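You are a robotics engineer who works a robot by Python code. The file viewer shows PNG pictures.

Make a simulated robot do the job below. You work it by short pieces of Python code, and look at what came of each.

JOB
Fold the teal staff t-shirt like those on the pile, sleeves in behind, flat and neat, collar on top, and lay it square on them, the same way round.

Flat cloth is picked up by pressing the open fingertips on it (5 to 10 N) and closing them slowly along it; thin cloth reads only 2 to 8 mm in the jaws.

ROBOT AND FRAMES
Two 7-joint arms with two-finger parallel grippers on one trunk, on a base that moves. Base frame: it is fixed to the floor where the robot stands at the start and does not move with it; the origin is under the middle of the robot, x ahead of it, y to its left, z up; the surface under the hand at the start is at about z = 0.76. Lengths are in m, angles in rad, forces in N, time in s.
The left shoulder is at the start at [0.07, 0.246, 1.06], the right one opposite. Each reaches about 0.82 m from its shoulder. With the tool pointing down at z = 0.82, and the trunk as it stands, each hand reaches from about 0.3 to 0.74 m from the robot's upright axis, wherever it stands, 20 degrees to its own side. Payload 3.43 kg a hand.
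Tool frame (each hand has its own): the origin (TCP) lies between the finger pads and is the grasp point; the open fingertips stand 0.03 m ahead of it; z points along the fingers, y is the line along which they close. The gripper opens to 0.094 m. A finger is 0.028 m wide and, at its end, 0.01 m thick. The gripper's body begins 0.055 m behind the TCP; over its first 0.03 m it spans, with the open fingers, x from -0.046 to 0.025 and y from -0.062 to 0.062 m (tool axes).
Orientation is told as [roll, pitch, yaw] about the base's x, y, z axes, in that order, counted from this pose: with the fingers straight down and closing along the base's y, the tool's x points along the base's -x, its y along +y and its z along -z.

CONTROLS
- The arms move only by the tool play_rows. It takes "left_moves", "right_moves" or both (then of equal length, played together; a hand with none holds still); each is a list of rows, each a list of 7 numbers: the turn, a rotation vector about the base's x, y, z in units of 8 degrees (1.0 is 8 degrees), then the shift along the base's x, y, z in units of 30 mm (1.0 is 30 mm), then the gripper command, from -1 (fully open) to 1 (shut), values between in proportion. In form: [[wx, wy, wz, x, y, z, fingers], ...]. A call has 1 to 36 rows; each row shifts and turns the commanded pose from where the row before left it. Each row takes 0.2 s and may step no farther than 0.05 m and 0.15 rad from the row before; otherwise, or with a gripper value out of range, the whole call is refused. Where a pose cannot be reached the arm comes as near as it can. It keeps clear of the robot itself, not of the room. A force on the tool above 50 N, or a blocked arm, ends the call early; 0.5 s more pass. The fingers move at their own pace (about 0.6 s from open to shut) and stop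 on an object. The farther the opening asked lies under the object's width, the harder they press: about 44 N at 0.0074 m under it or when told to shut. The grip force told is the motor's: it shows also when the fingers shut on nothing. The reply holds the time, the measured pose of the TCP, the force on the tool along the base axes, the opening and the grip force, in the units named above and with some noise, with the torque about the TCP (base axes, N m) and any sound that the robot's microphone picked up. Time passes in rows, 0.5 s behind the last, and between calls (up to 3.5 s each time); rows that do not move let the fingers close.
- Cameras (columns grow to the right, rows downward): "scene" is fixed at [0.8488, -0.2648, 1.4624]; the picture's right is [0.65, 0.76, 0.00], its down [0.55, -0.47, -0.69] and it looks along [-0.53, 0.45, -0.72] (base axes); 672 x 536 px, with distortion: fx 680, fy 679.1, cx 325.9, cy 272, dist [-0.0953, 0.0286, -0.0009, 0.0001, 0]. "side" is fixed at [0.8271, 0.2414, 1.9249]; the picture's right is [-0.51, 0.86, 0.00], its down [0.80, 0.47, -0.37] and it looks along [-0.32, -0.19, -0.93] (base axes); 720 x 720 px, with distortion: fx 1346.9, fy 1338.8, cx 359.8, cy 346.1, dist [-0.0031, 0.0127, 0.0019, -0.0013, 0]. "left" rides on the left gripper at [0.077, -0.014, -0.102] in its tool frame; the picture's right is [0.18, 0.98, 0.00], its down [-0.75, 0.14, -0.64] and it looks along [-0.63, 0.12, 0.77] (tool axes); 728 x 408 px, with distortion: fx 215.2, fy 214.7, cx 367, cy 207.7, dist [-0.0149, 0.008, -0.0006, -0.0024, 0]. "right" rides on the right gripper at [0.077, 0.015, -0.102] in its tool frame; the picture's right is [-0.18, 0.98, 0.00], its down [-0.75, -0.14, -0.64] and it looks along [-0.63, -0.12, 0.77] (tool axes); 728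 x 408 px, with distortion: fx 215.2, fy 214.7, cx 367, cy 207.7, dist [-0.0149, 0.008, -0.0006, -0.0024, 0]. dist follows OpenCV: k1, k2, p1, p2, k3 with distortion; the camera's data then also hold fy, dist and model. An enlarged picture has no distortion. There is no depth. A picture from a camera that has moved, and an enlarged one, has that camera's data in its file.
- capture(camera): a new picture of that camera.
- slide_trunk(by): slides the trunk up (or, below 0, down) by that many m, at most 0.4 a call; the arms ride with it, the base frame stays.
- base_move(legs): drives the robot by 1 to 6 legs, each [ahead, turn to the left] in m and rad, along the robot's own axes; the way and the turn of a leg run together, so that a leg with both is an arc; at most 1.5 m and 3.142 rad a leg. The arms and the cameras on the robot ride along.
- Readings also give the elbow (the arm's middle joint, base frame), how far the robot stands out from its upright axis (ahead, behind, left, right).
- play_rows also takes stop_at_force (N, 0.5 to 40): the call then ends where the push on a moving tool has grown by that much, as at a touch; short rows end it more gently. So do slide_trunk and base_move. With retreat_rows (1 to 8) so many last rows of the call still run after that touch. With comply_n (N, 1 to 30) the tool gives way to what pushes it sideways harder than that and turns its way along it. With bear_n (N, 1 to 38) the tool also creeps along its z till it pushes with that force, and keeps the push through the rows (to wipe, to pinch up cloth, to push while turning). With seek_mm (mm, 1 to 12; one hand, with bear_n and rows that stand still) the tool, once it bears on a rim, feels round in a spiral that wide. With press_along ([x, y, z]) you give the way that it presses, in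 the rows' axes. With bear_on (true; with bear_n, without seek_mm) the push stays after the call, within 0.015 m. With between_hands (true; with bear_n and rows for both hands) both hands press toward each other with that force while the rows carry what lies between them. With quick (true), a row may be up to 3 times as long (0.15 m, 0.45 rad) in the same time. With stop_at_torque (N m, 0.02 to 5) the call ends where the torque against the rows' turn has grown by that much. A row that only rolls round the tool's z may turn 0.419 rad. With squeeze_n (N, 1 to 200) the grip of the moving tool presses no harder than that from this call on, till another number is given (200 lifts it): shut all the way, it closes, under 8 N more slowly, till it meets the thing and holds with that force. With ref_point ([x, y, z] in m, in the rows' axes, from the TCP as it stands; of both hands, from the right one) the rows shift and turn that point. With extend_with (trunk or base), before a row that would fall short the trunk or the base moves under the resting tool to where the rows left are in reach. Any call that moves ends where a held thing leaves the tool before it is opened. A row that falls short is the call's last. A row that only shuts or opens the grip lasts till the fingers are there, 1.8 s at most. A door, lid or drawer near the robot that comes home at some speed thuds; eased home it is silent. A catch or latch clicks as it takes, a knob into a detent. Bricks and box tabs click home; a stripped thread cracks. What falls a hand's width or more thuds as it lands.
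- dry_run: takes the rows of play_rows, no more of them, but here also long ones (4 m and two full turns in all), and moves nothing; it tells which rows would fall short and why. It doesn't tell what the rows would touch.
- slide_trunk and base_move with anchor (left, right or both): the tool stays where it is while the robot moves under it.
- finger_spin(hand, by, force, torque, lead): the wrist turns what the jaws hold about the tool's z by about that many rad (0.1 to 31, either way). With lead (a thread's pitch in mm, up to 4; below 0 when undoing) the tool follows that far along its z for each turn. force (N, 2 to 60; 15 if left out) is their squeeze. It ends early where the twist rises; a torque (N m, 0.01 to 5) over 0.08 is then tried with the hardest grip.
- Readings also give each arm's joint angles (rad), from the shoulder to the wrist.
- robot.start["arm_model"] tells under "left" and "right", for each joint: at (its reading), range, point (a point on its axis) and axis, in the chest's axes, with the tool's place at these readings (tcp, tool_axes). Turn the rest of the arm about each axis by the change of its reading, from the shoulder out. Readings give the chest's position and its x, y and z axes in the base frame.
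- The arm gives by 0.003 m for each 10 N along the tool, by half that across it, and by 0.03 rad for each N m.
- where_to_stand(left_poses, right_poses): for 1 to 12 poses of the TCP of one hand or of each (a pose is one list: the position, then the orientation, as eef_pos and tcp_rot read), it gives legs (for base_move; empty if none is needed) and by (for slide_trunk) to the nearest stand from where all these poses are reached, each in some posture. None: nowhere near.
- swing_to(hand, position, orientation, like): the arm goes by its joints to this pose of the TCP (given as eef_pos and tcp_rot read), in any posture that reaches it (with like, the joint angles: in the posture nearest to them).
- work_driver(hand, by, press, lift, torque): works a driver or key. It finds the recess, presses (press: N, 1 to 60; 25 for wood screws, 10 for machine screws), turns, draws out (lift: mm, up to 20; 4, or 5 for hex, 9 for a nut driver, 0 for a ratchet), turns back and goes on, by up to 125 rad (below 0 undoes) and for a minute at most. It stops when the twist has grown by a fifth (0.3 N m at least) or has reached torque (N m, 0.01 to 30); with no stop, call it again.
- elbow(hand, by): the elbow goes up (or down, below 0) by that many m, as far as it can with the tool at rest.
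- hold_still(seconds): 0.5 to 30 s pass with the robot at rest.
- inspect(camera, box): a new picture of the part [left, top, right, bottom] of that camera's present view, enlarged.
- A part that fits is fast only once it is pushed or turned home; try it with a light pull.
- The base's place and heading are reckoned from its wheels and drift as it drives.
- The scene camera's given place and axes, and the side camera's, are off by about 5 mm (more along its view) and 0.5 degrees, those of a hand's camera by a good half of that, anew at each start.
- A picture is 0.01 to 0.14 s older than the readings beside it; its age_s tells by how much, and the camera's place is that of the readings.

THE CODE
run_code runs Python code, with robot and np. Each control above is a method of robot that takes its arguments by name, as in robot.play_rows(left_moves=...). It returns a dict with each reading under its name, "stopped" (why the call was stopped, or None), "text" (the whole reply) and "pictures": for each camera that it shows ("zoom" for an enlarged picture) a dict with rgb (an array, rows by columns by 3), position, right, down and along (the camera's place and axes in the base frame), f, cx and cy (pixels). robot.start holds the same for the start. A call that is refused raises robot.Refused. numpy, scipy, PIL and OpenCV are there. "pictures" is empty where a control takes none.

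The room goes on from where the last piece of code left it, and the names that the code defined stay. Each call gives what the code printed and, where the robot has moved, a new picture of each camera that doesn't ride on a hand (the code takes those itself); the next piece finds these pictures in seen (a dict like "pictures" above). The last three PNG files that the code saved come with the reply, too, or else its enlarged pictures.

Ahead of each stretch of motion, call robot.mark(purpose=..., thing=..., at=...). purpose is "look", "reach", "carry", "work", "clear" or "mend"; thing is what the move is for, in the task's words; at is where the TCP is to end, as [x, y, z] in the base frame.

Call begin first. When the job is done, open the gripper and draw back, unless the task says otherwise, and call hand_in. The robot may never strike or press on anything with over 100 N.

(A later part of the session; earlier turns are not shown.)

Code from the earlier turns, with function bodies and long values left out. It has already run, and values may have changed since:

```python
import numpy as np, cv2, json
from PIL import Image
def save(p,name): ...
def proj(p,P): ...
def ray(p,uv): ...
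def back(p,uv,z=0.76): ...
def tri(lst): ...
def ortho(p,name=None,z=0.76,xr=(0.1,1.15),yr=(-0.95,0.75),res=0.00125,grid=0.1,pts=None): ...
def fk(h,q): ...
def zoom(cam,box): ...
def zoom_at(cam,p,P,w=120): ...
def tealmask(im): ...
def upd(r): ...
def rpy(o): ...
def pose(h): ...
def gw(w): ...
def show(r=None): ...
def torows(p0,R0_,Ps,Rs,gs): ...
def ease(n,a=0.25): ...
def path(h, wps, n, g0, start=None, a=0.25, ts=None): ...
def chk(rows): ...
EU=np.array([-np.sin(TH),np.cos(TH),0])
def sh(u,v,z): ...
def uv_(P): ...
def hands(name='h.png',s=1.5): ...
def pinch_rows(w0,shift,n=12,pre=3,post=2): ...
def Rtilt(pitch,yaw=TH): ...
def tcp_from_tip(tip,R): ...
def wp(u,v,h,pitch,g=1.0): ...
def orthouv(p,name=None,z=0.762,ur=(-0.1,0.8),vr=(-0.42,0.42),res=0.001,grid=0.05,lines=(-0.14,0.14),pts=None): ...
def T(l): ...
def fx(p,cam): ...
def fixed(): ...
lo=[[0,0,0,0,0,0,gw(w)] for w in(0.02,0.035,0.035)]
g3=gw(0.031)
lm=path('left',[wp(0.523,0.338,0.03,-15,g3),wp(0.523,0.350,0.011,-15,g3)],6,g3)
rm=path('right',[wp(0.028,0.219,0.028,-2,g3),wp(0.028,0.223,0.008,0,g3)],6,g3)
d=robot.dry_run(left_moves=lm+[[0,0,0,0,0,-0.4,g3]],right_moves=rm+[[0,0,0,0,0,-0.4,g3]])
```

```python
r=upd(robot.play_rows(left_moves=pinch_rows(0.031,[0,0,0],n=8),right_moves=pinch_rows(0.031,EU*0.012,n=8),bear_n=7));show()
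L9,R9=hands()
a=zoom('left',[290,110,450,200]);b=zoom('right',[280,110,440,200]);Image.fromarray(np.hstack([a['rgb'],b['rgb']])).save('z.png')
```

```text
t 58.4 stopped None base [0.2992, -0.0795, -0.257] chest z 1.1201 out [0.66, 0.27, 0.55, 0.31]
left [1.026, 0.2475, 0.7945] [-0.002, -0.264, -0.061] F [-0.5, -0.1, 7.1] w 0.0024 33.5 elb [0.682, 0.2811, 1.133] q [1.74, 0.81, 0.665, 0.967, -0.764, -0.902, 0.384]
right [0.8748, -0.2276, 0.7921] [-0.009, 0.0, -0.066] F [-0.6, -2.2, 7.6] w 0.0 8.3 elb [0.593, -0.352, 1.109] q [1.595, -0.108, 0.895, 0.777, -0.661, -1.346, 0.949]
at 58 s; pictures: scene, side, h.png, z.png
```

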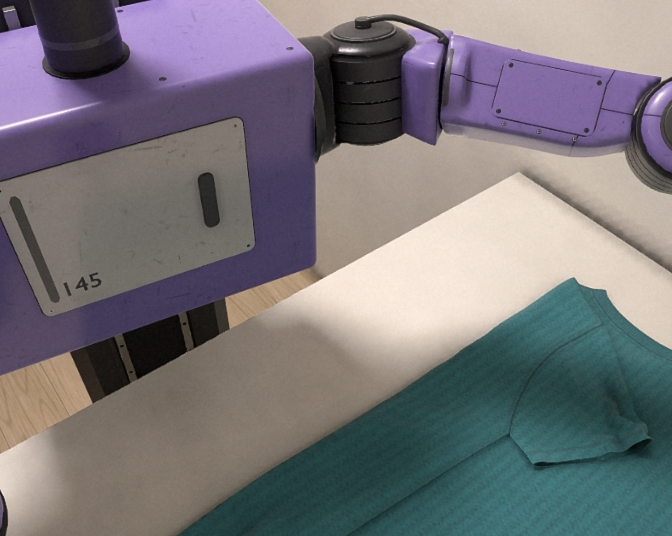

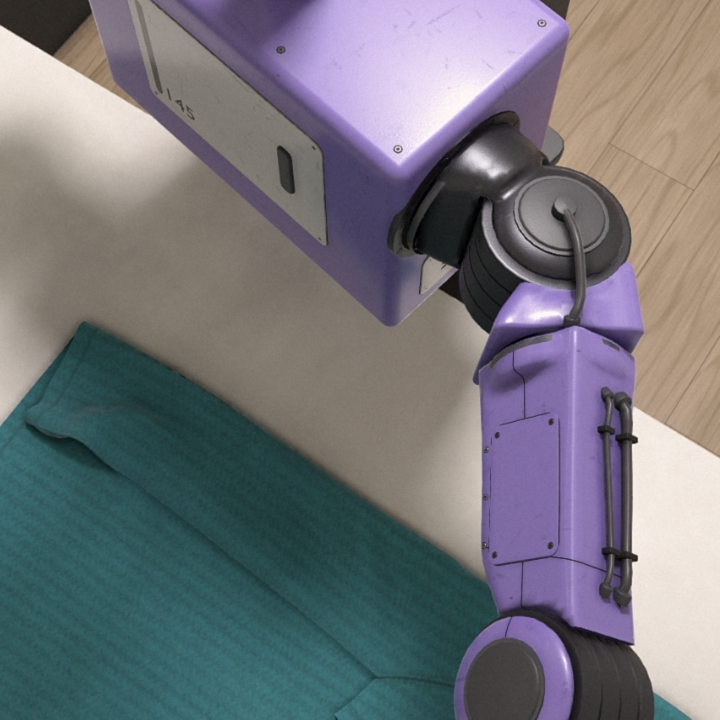

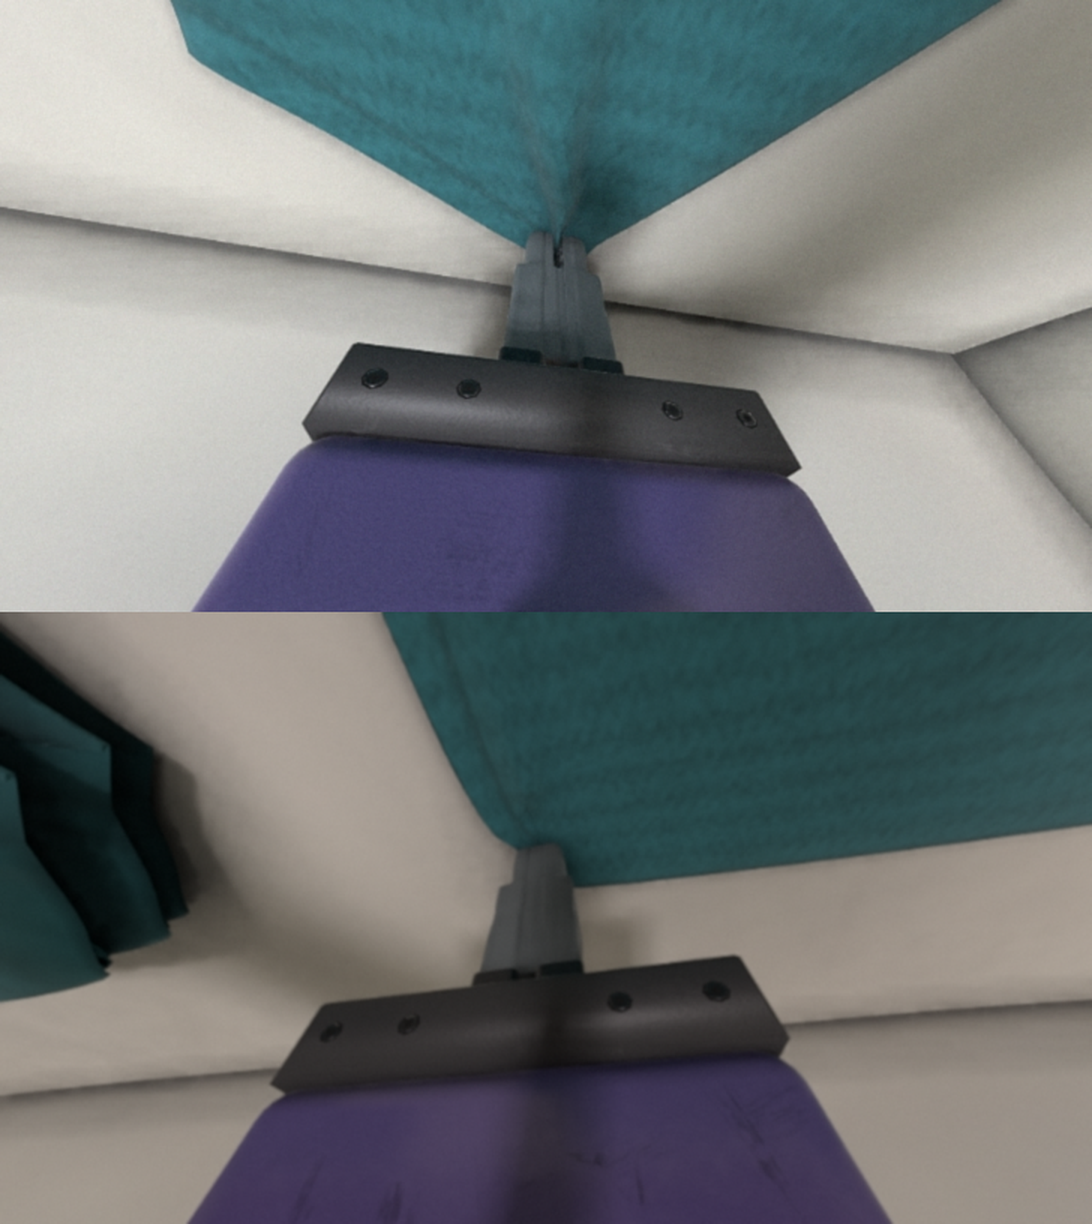

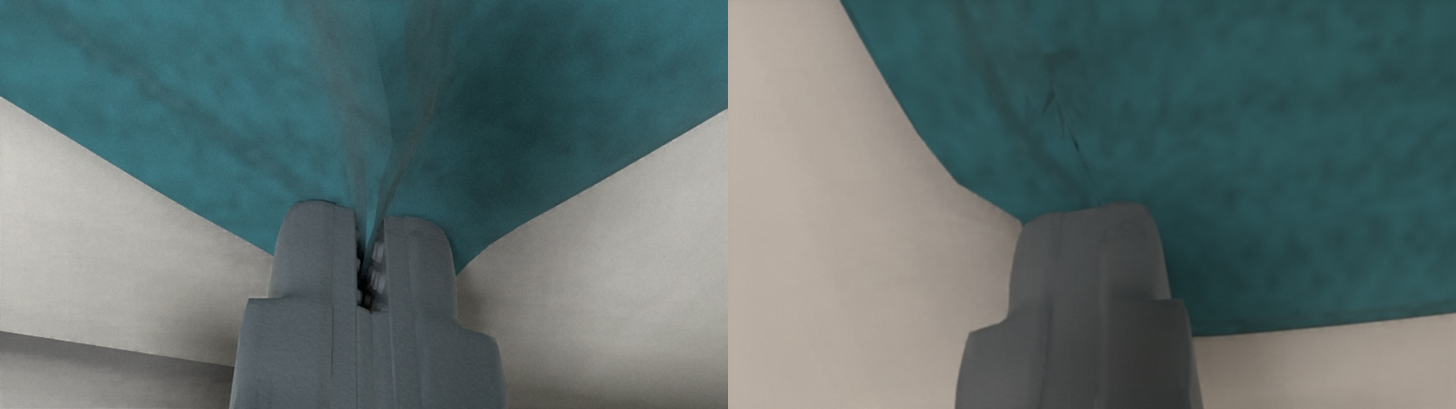

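```python
robot.mark(purpose='mend',thing='teal t-shirt, far hem corner: pinch again, wider',at=[0.875,-0.228,0.793])
g5=gw(0.052)
rm=[[0,0,0,0,0,0.003/0.03,gw(0.015)],[0,0,0,0,0,0.003/0.03,gw(0.03)],[0,0,0,0,0,0.002/0.03,g5],[0,0,0,0,0,0,g5]]
r=upd(robot.play_rows(right_moves=rm));show()
b=zoom('right',[250,90,480,220]);save(b,'z.png')
orthouv(b,'o.png',z=0.761,ur=(-0.04,0.12),vr=(0.15,0.27),res=0.00025,grid=0.02)
```

```text
t 60.2 stopped None base [0.2992, -0.0795, -0.257] chest z 1.12 out [0.66, 0.27, 0.55, 0.31]
left [1.0262, 0.2475, 0.7945] [-0.002, -0.262, -0.061] F [-1.4, -0.1, 8.1] w 0.0024 33.6 elb [0.682, 0.2811, 1.133] q [1.742, 0.812, 0.665, 0.967, -0.763, -0.906, 0.386]
right [0.8757, -0.2266, 0.7966] [0.005, 0.002, -0.065] F [0.1, -0.6, -0.3] w 0.052 0.0 elb [0.593, -0.354, 1.112] q [1.606, -0.103, 0.902, 0.785, -0.649, -1.347, 0.944]
at 60 s; pictures: scene, side, z.png, o.png
```

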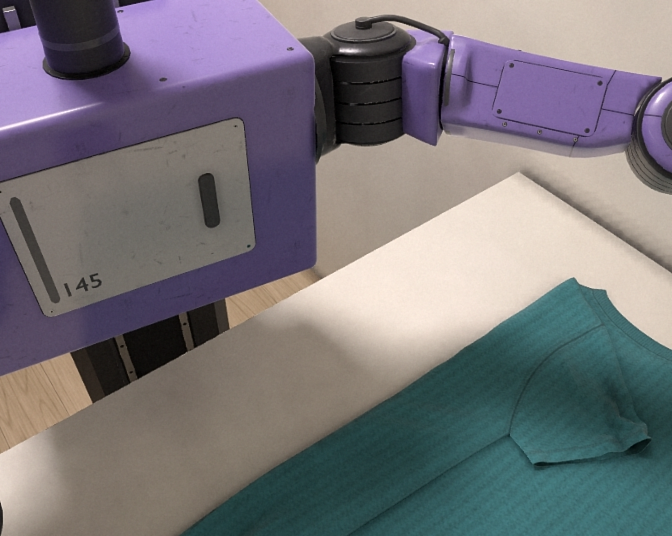

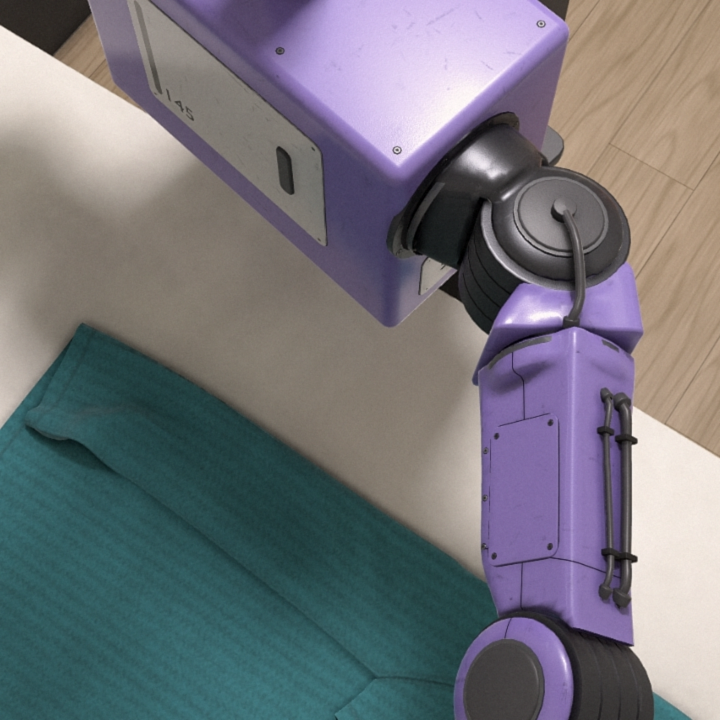

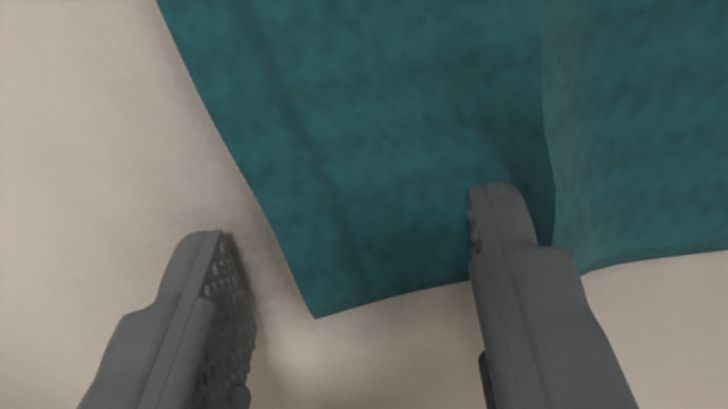

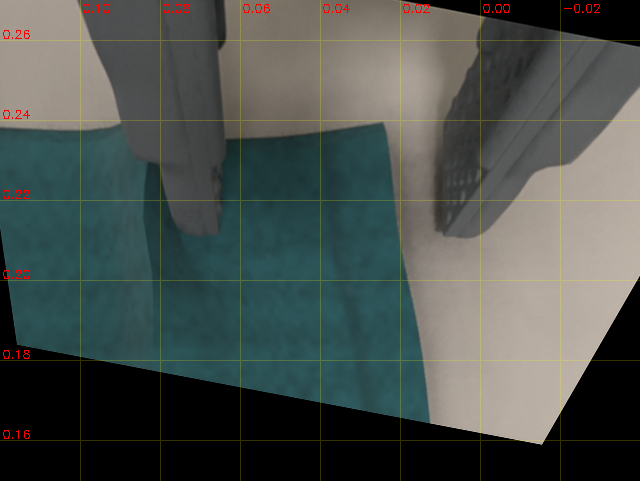

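```python
g5=gw(0.056)
rm=path('right',[wp(0.043,0.224,0.016,0,g5),wp(0.055,0.224,0.016,0,g5)],4,gw(0.052),a=0.3)
r=upd(robot.play_rows(right_moves=rm));show()
b=zoom('right',[250,90,480,220]);save(b,'z.png')
orthouv(b,'o.png',z=0.761,ur=(-0.02,0.14),vr=(0.15,0.27),res=0.00025,grid=0.02)
```

```text
t 61.6 stopped None base [0.2992, -0.0795, -0.257] chest z 1.12 out [0.66, 0.27, 0.55, 0.31]
left [1.0262, 0.2475, 0.7945] [-0.002, -0.262, -0.061] F [-1.4, -0.1, 8.3] w 0.0024 33.6 elb [0.682, 0.2811, 1.133] q [1.742, 0.812, 0.665, 0.967, -0.763, -0.906, 0.386]
right [0.8779, -0.2107, 0.8081] [-0.009, 0.0, -0.065] F [0.3, -0.2, 0.0] w 0.056 0.0 elb [0.593, -0.34, 1.115] q [1.618, -0.15, 0.899, 0.749, -0.621, -1.386, 0.974]
at 62 s; pictures: scene, side, z.png, o.png
```

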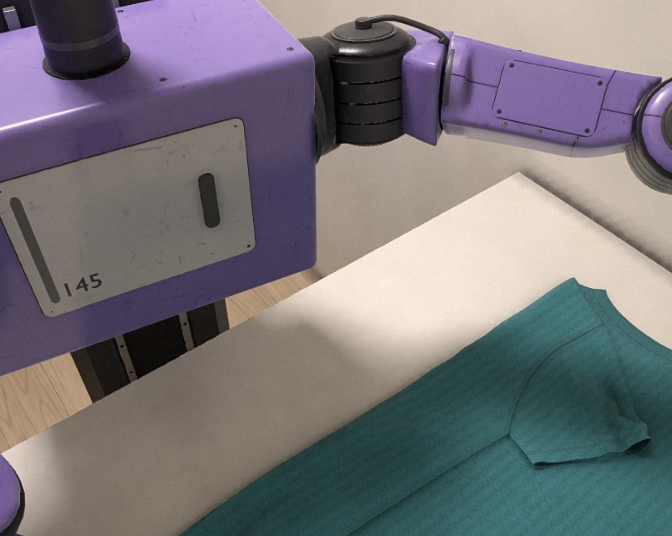

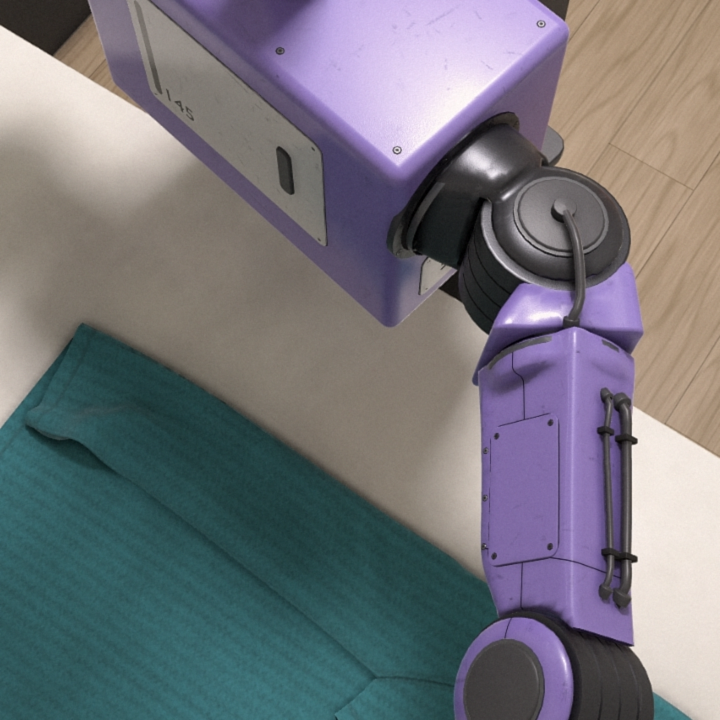

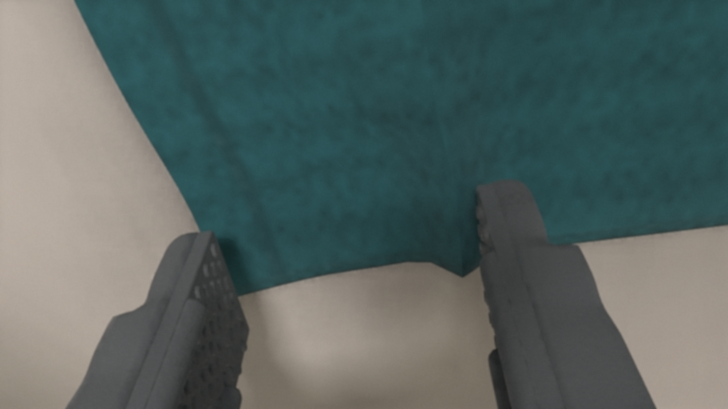

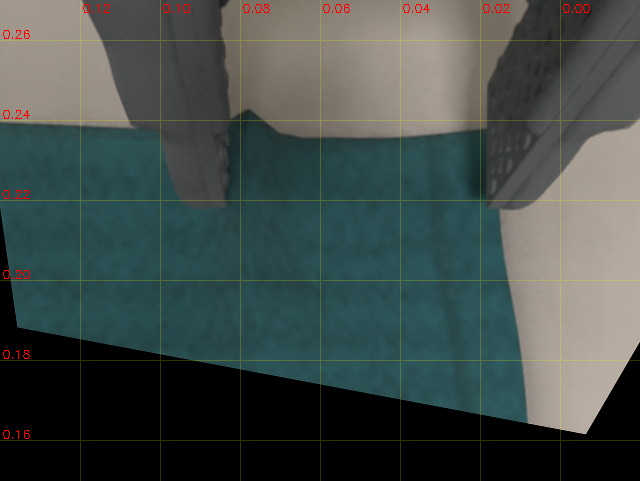

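```python
d=EU*0.001/0.03
r=upd(robot.play_rows(right_moves=[[0,0,0,float(d[0]),float(d[1]),-0.004/0.03,g5]]*3+[[0,0,0,0,0,-0.003/0.03,g5]]*3,stop_at_force=3.5));show()
r=upd(robot.play_rows(right_moves=pinch_rows(0.056,EU*0.016,n=12),bear_n=7));show()
b=zoom('right',[250,90,480,220]);save(b,'z.png')
```

```text
t 63.4 stopped stopped in row 6 (right hand): the force on the tool changed by as much as was asked; the commanded pose now lies on the row's line, as far along as the tool got base [0.2992, -0.0795, -0.257] chest z 1.1199 out [0.66, 0.27, 0.55, 0.31]
left [1.027, 0.2473, 0.7948] [0.0, -0.26, -0.061] F [-0.3, 0.2, 2.6] w 0.0024 33.6 elb [0.682, 0.28, 1.134] q [1.744, 0.81, 0.663, 0.967, -0.761, -0.909, 0.387]
right [0.8789, -0.2068, 0.7928] [-0.009, 0.002, -0.065] F [0.5, -1.1, 1.0] w 0.0556 0.1 elb [0.593, -0.332, 1.103] q [1.576, -0.18, 0.883, 0.696, -0.621, -1.374, 0.955]
t 67.0 stopped None base [0.2992, -0.0795, -0.257] chest z 1.12 out [0.66, 0.27, 0.55, 0.31]
left [1.0262, 0.2475, 0.7949] [0.0, -0.262, -0.061] F [0.2, 0.0, 2.6] w 0.0024 33.5 elb [0.682, 0.281, 1.134] q [1.745, 0.812, 0.661, 0.97, -0.764, -0.906, 0.389]
right [0.8801, -0.1923, 0.7922] [-0.01, 0.002, -0.066] F [0.2, -2.1, 6.3] w 0.0032 44.0 elb [0.592, -0.316, 1.096] q [1.55, -0.234, 0.88, 0.621, -0.602, -1.401, 0.958]
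at 67 s; pictures: scene, side, z.png
```

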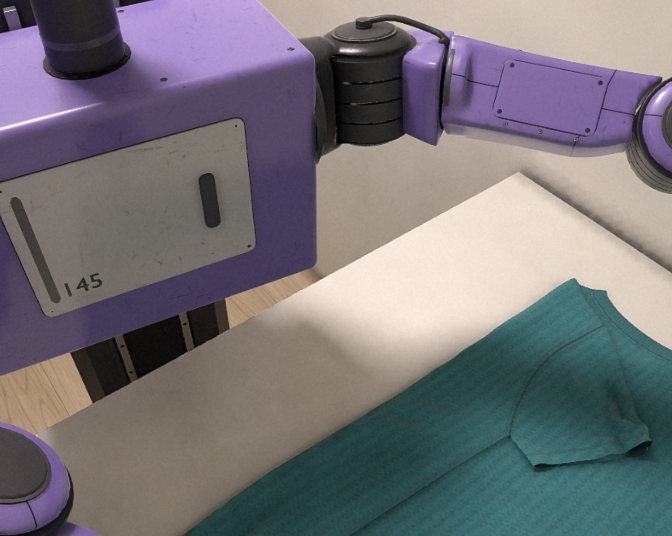

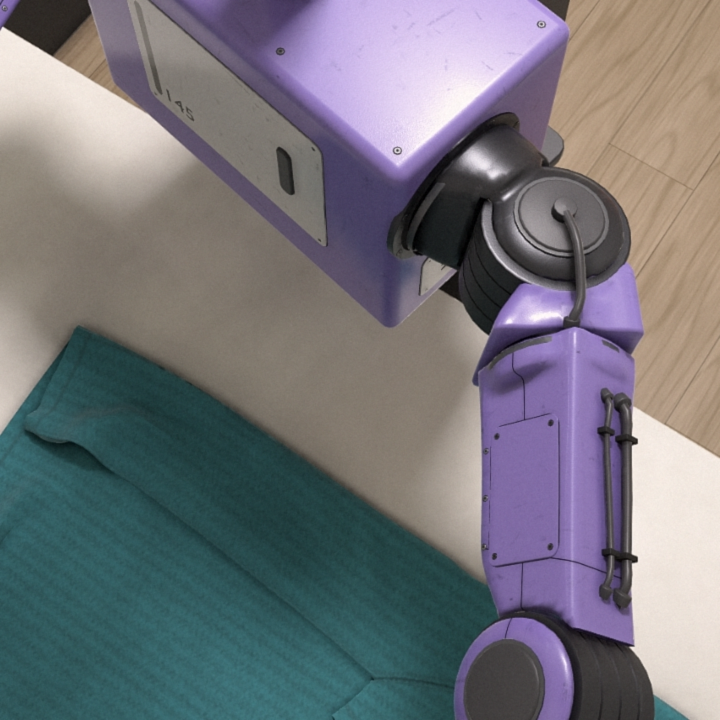

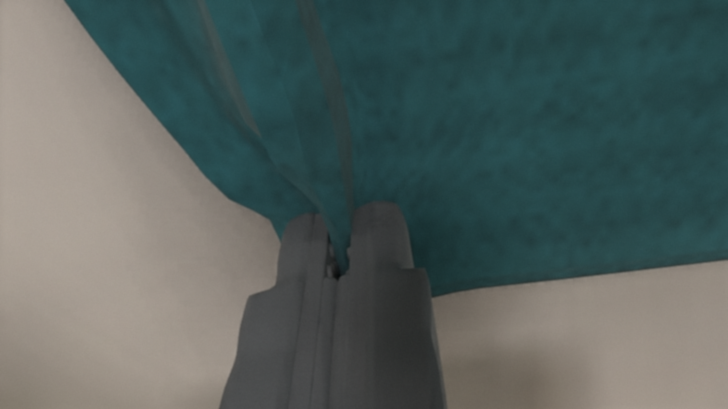

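```python
def tip(h):
    p,R=pose(h);return p-R.apply([0,0,0.03])
uL,vL=uv_(tip('left'));uR,vR=uv_(tip('right'));print(uL,vL,uR,vR)
ts=[0,0.3,0.68,1]
lm=path('left',[wp(uL,0.315,0.062,-18),wp(uL,0.235,0.135,-27),wp(uL,0.16,0.17,-36)],14,1.0,ts=ts)
rm=path('right',[wp(uR,0.214,0.024,-6),wp(uR,0.187,0.047,-18),wp(uR,0.16,0.058,-30)],14,1.0,ts=ts)
print(chk(lm),chk(rm));d=robot.dry_run(left_moves=lm,right_moves=rm);print(d['text'])
if 'fall short' not in d['text']:
    robot.mark(purpose='work',thing='teal t-shirt: fold the far side and sleeve in',at=[float(x) for x in wp(uL,-0.02,0.033,-55)[0]])
    r=upd(robot.play_rows(left_moves=lm,right_moves=rm));show()
    L10,R10=hands()
```

```text
0.5221 0.3508 0.0737 0.2248
(np.float64(0.029), np.float64(0.046)) (np.float64(0.01), np.float64(0.062))
every row is in reach
t 70.9 stopped None base [0.2992, -0.0795, -0.257] chest z 1.1207 out [0.54, 0.27, 0.57, 0.31]
left [0.8266, 0.2611, 0.955] [-0.002, -0.625, -0.065] F [1.3, -0.6, 0.2] w 0.0024 33.2 elb [0.431, 0.406, 0.995] q [2.541, 2.14, 0.792, 2.285, -1.642, -1.653, 0.944]
right [0.8001, -0.1875, 0.844] [0.007, -0.524, -0.065] F [0.1, -0.1, -0.3] w 0.0032 43.6 elb [0.551, -0.3241, 1.271] q [2.222, -0.19, 0.59, 1.761, -1.562, -0.538, 1.948]
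at 72 s; pictures: scene, side, h.png
```

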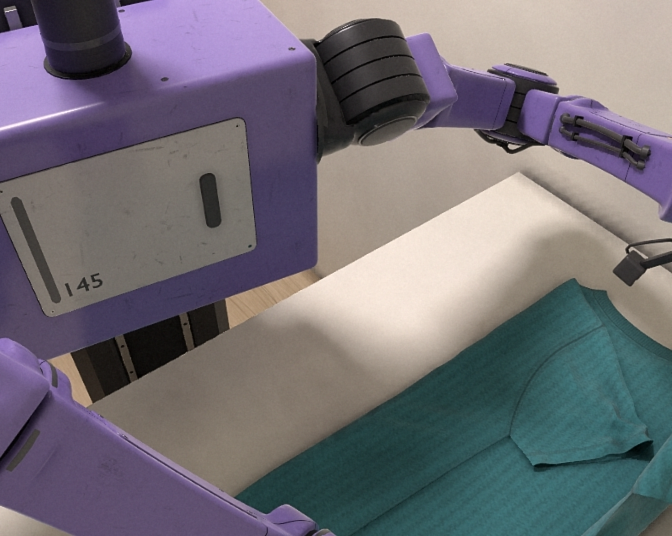

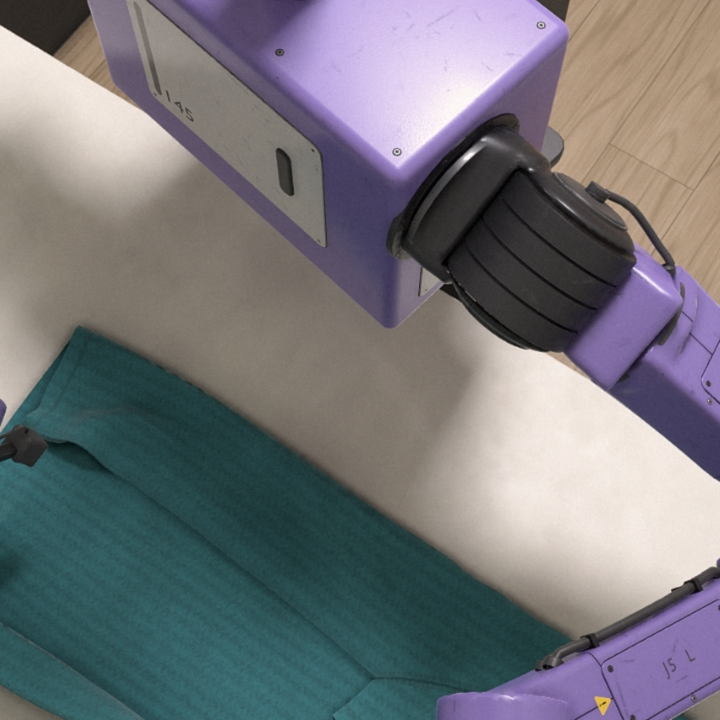

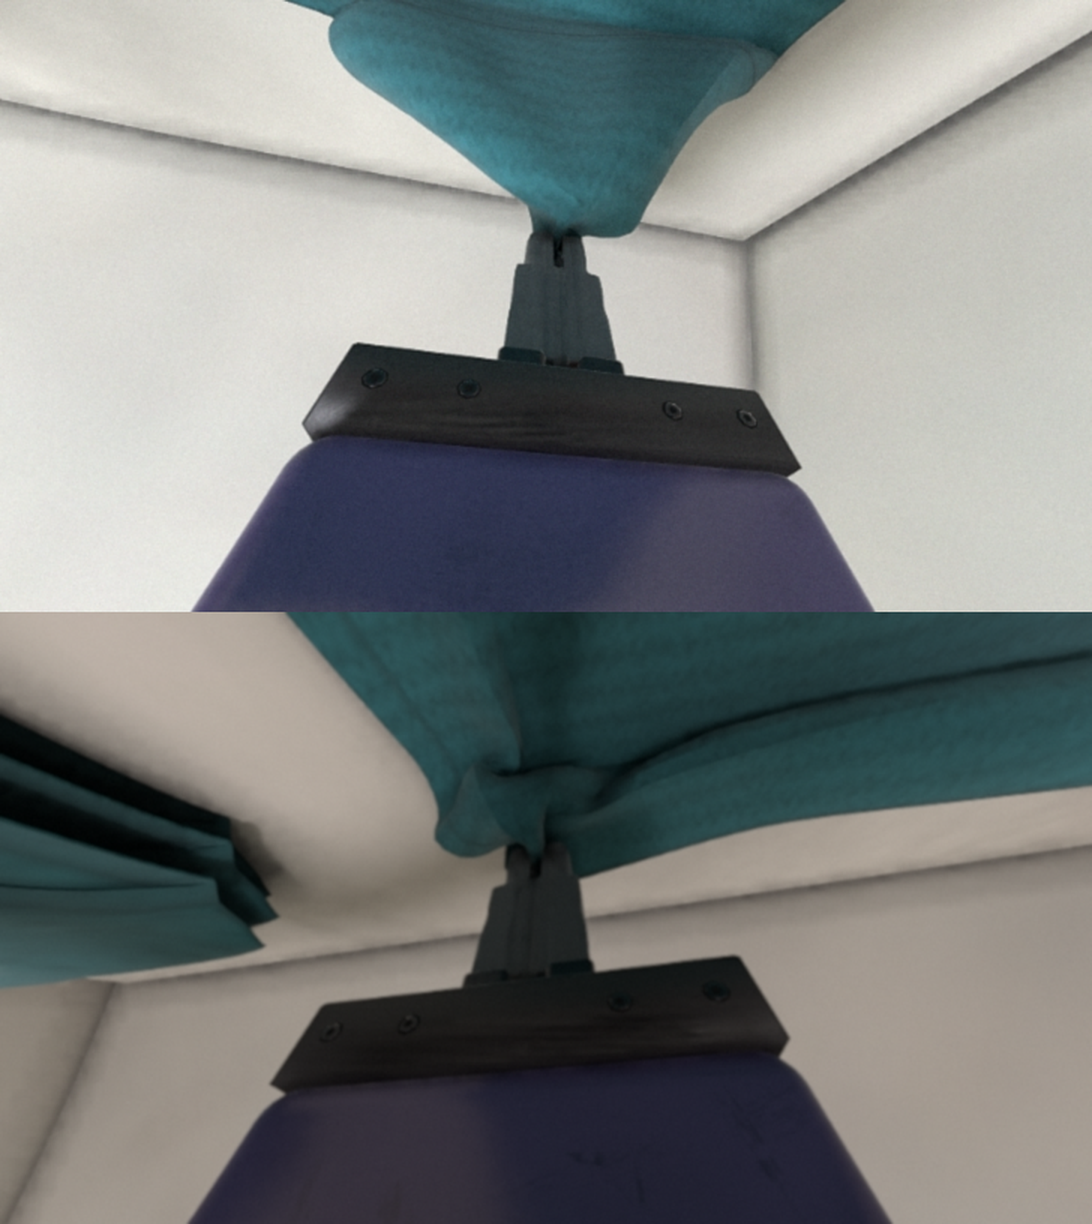

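```python
r=upd(robot.base_move(legs=[[-0.14,0.0]],anchor='both'));show()
L10,R10=hands()
Sc,Sd=fixed()
Image.fromarray(np.vstack([orthouv(Sc,z=0.766,vr=(-0.2,0.25)),orthouv(Sd,z=0.766,vr=(-0.2,0.25))])).save('o.png')
ts=[0,0.4,0.75,1]
lm=path('left',[wp(uL,0.085,0.135,-45),wp(uL,0.025,0.08,-52),wp(uL,-0.008,0.038,-55)],13,1.0,ts=ts)
rm=path('right',[wp(uR-0.003,0.138,0.053,-40),wp(uR-0.006,0.12,0.042,-47),wp(uR-0.008,0.11,0.032,-50)],13,1.0,ts=ts)
print(chk(lm),chk(rm));d=robot.dry_run(left_moves=lm,right_moves=rm);print(d['text'])
```

```text
t 75.4 stopped None base [0.161, -0.0448, -0.252] chest z 1.1202 out [0.68, 0.27, 0.59, 0.31]
left [0.8295, 0.2581, 0.9552] [-0.002, -0.623, -0.066] F [0.7, -0.1, 0.7] w 0.0024 33.8 elb [0.431, 0.426, 1.177] q [2.552, 1.309, 0.429, 1.805, -1.545, -0.979, 0.988]
right [0.8018, -0.1899, 0.8437] [0.0, -0.527, -0.063] F [-0.3, -0.4, 0.3] w 0.0032 44.0 elb [0.453, -0.324, 1.178] q [1.854, -0.101, 0.689, 1.117, -1.157, -0.71, 1.222]
(np.float64(0.026), np.float64(0.042)) (np.float64(0.008), np.float64(0.044))
every row is in reach
at 76 s; pictures: scene, side, h.png, o.png
```

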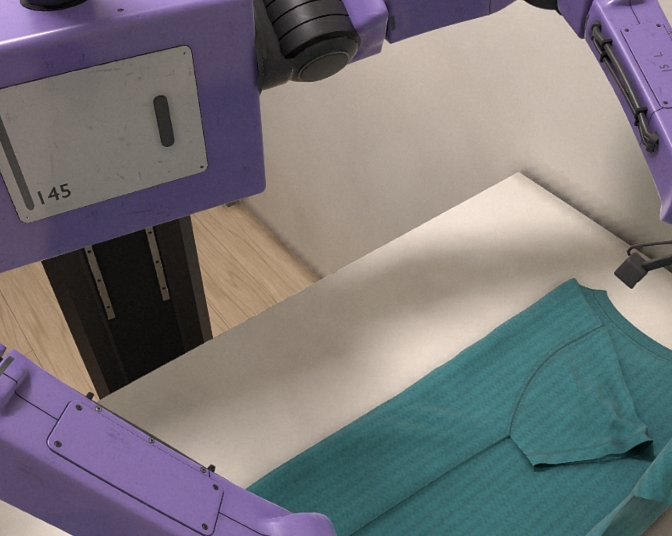

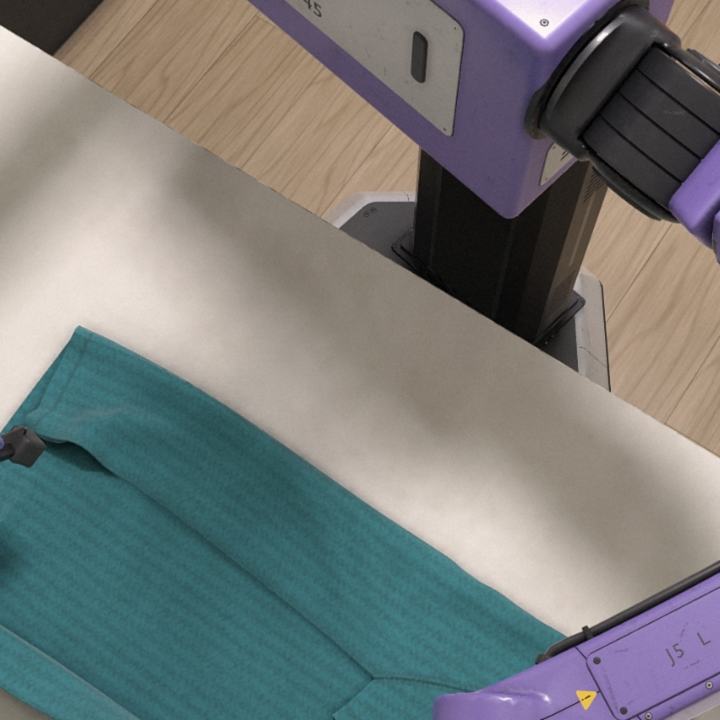

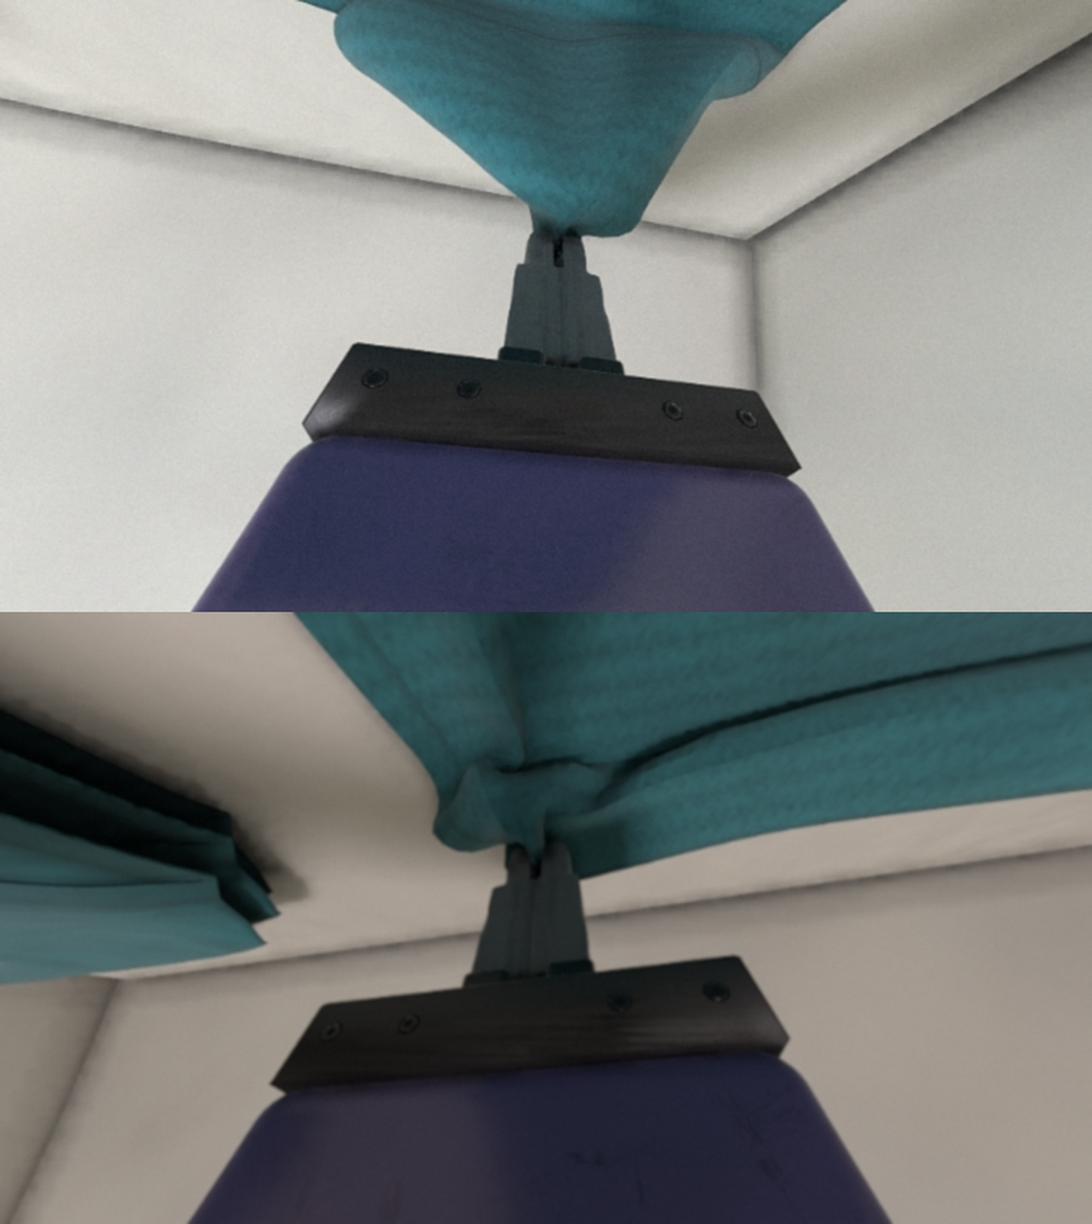

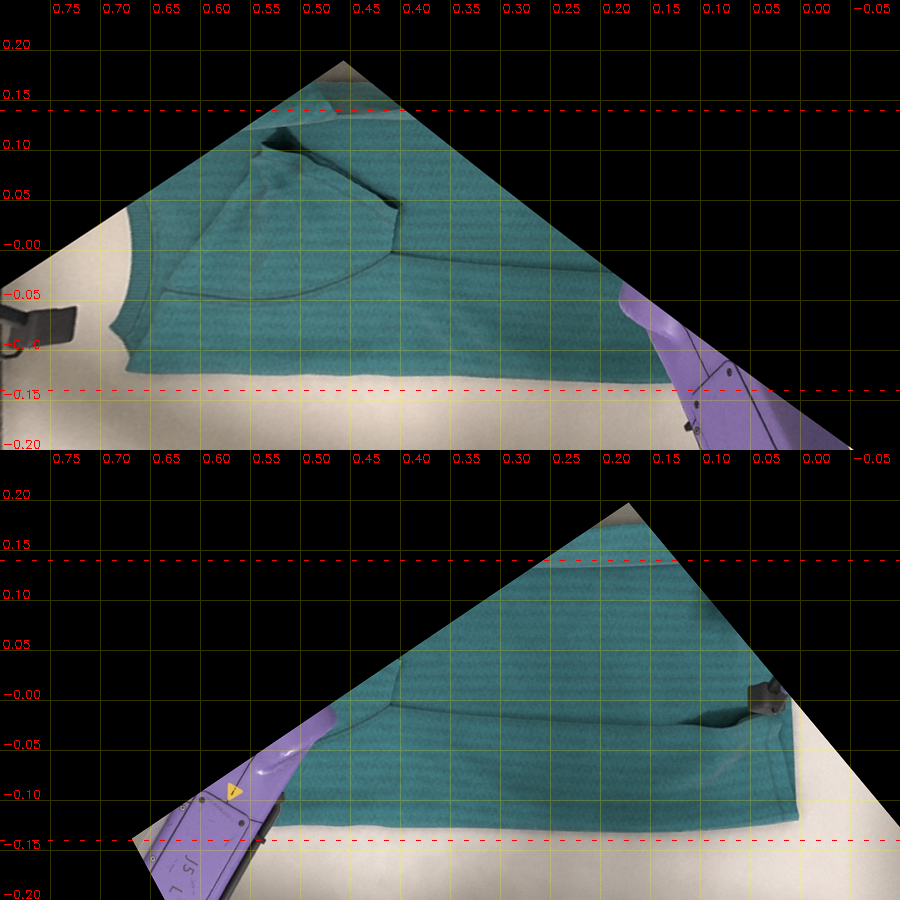

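```python
r=upd(robot.play_rows(left_moves=lm,right_moves=rm));show()
L10,R10=hands()
Sc,Sd=fixed()
Image.fromarray(np.vstack([orthouv(Sc,z=0.766,vr=(-0.2,0.25)),orthouv(Sd,z=0.766,vr=(-0.2,0.25))])).save('o.png')
```

```text
t 79.1 stopped None base [0.1611, -0.0448, -0.252] chest z 1.1201 out [0.63, 0.27, 0.52, 0.31]
left [0.651, 0.2707, 0.8182] [0.004, -0.96, -0.065] F [1.1, 0.4, 1.0] w 0.0024 33.5 elb [0.191, 0.411, 0.981] q [2.168, 2.421, 0.487, 2.351, -2.731, -0.738, 0.92]
right [0.7415, -0.1912, 0.8139] [-0.002, -0.874, -0.059] F [0.3, -0.2, 0.3] w 0.0032 43.9 elb [0.447, -0.326, 1.2] q [1.941, -0.101, 0.552, 1.592, -2.299, -0.78, 2.503]
at 79 s; pictures: scene, side, h.png, o.png
```

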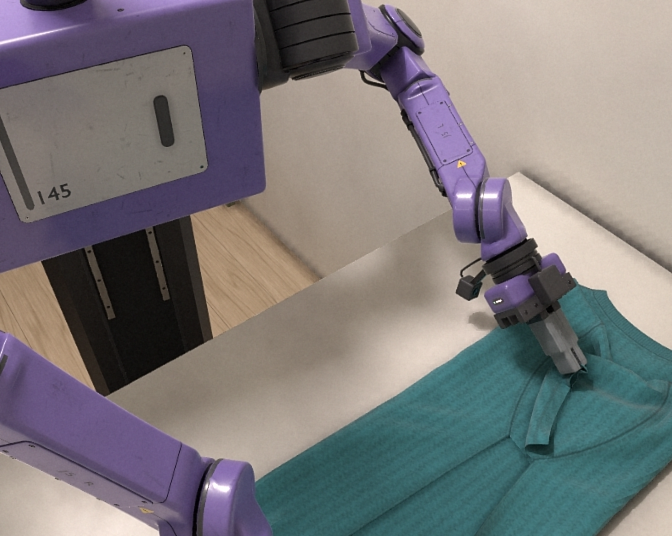

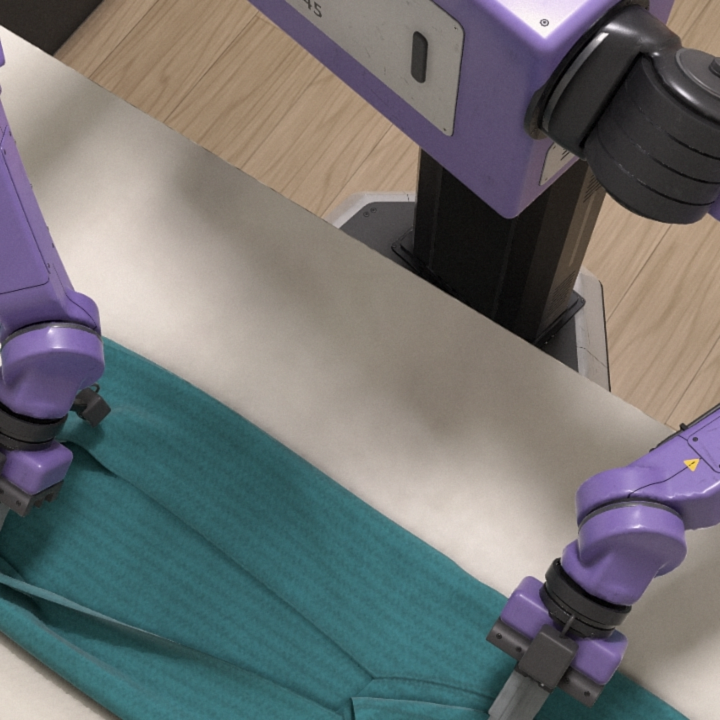

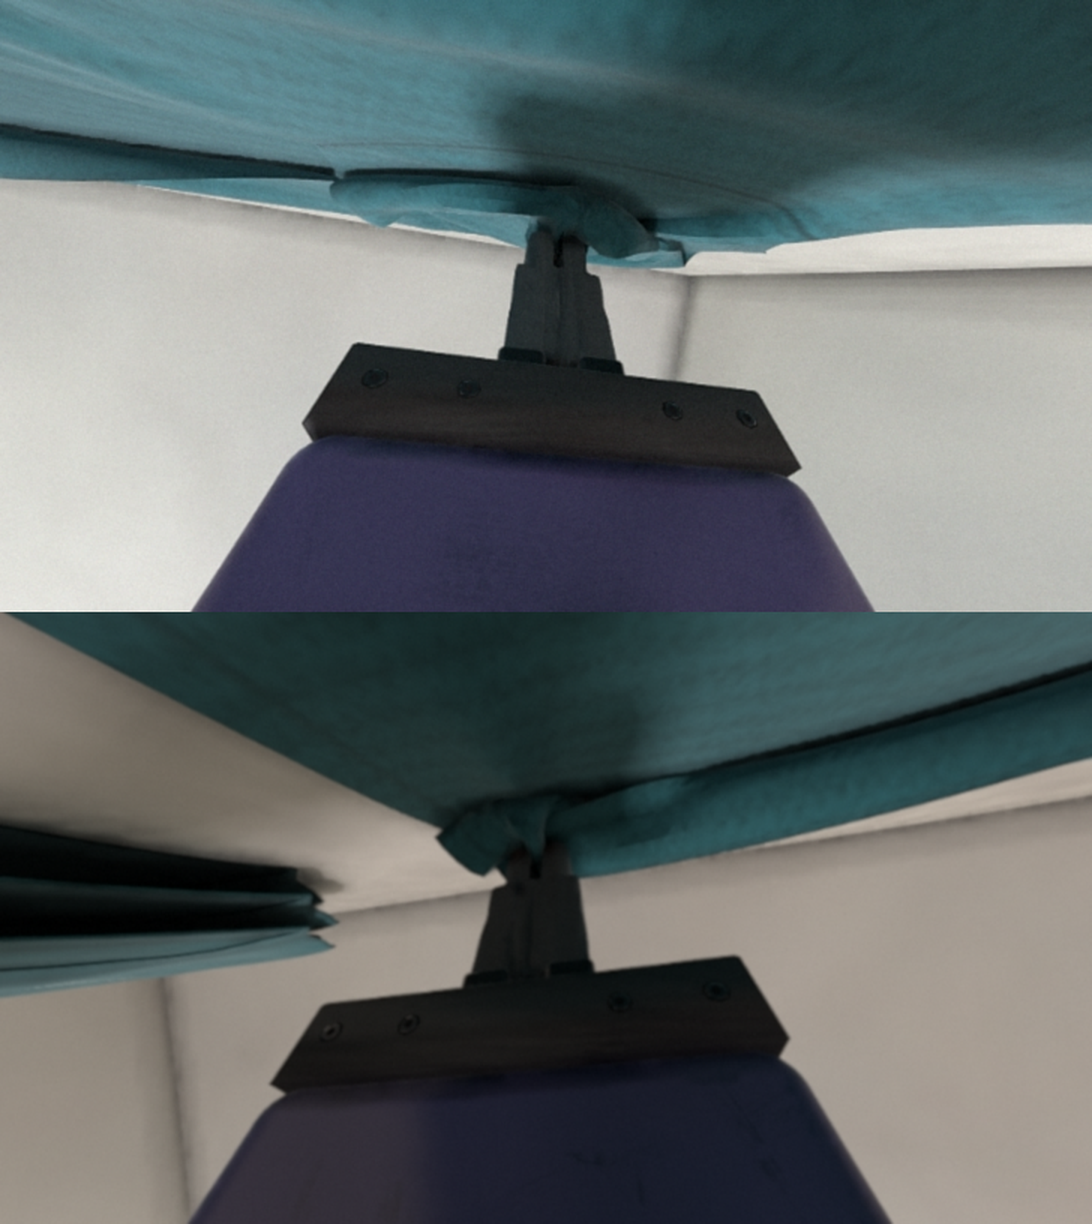

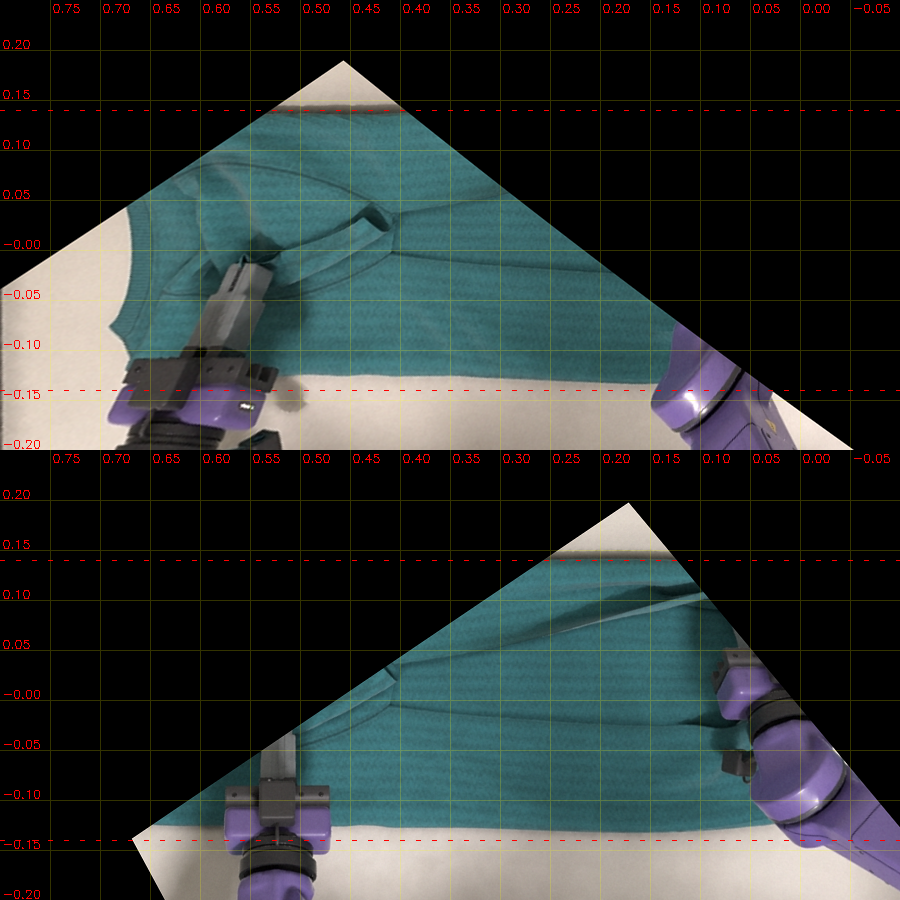

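```python
robot.mark(purpose='clear',thing='teal t-shirt, far side',at=[float(x) for x in wp(uL,-0.04,0.09,-20)[0]])
go=gw(0.06)
lo=[[0,0,0,0,0,0,gw(w)] for w in(0.02,0.04,0.06,0.06)]
lm=lo+path('left',[wp(uL,-0.035,0.062,-48,go),wp(uL,-0.04,0.095,-15,gw(0.04))],8,go,ts=[0,0.4,1])
rm=lo+path('right',[wp(uR-0.008,0.085,0.056,-44,go),wp(uR,0.085,0.085,-10,gw(0.03))],8,go,ts=[0,0.4,1])
print(chk(lm),chk(rm));d=robot.dry_run(left_moves=lm,right_moves=rm);print(d['text'])
if 'fall short' not in d['text']:
    r=upd(robot.play_rows(left_moves=lm,right_moves=rm));show()
    L11,R11=hands()
    Sc,Sd=fixed()
    Image.fromarray(np.vstack([orthouv(Sc,z=0.766,vr=(-0.17,0.18)),orthouv(L11,z=0.766,vr=(-0.17,0.18)),orthouv(R11,z=0.766,vr=(-0.17,0.18))])).save('o.png')
```

```text
(np.float64(0.014), np.float64(0.16)) (np.float64(0.014), np.float64(0.165))
every row is in reach
Traceback (most recent call last):
  File "code38", line 8, in <module>
    r=upd(robot.play_rows(left_moves=lm,right_moves=rm));show()
          ~~~~~~~~~~~~~~~^^^^^^^^^^^^^^^^^^^^^^^^^^^^^^
Refused: row 9 steps farther than a row can; nothing moved
at 79 s; pictures: scene, side
```

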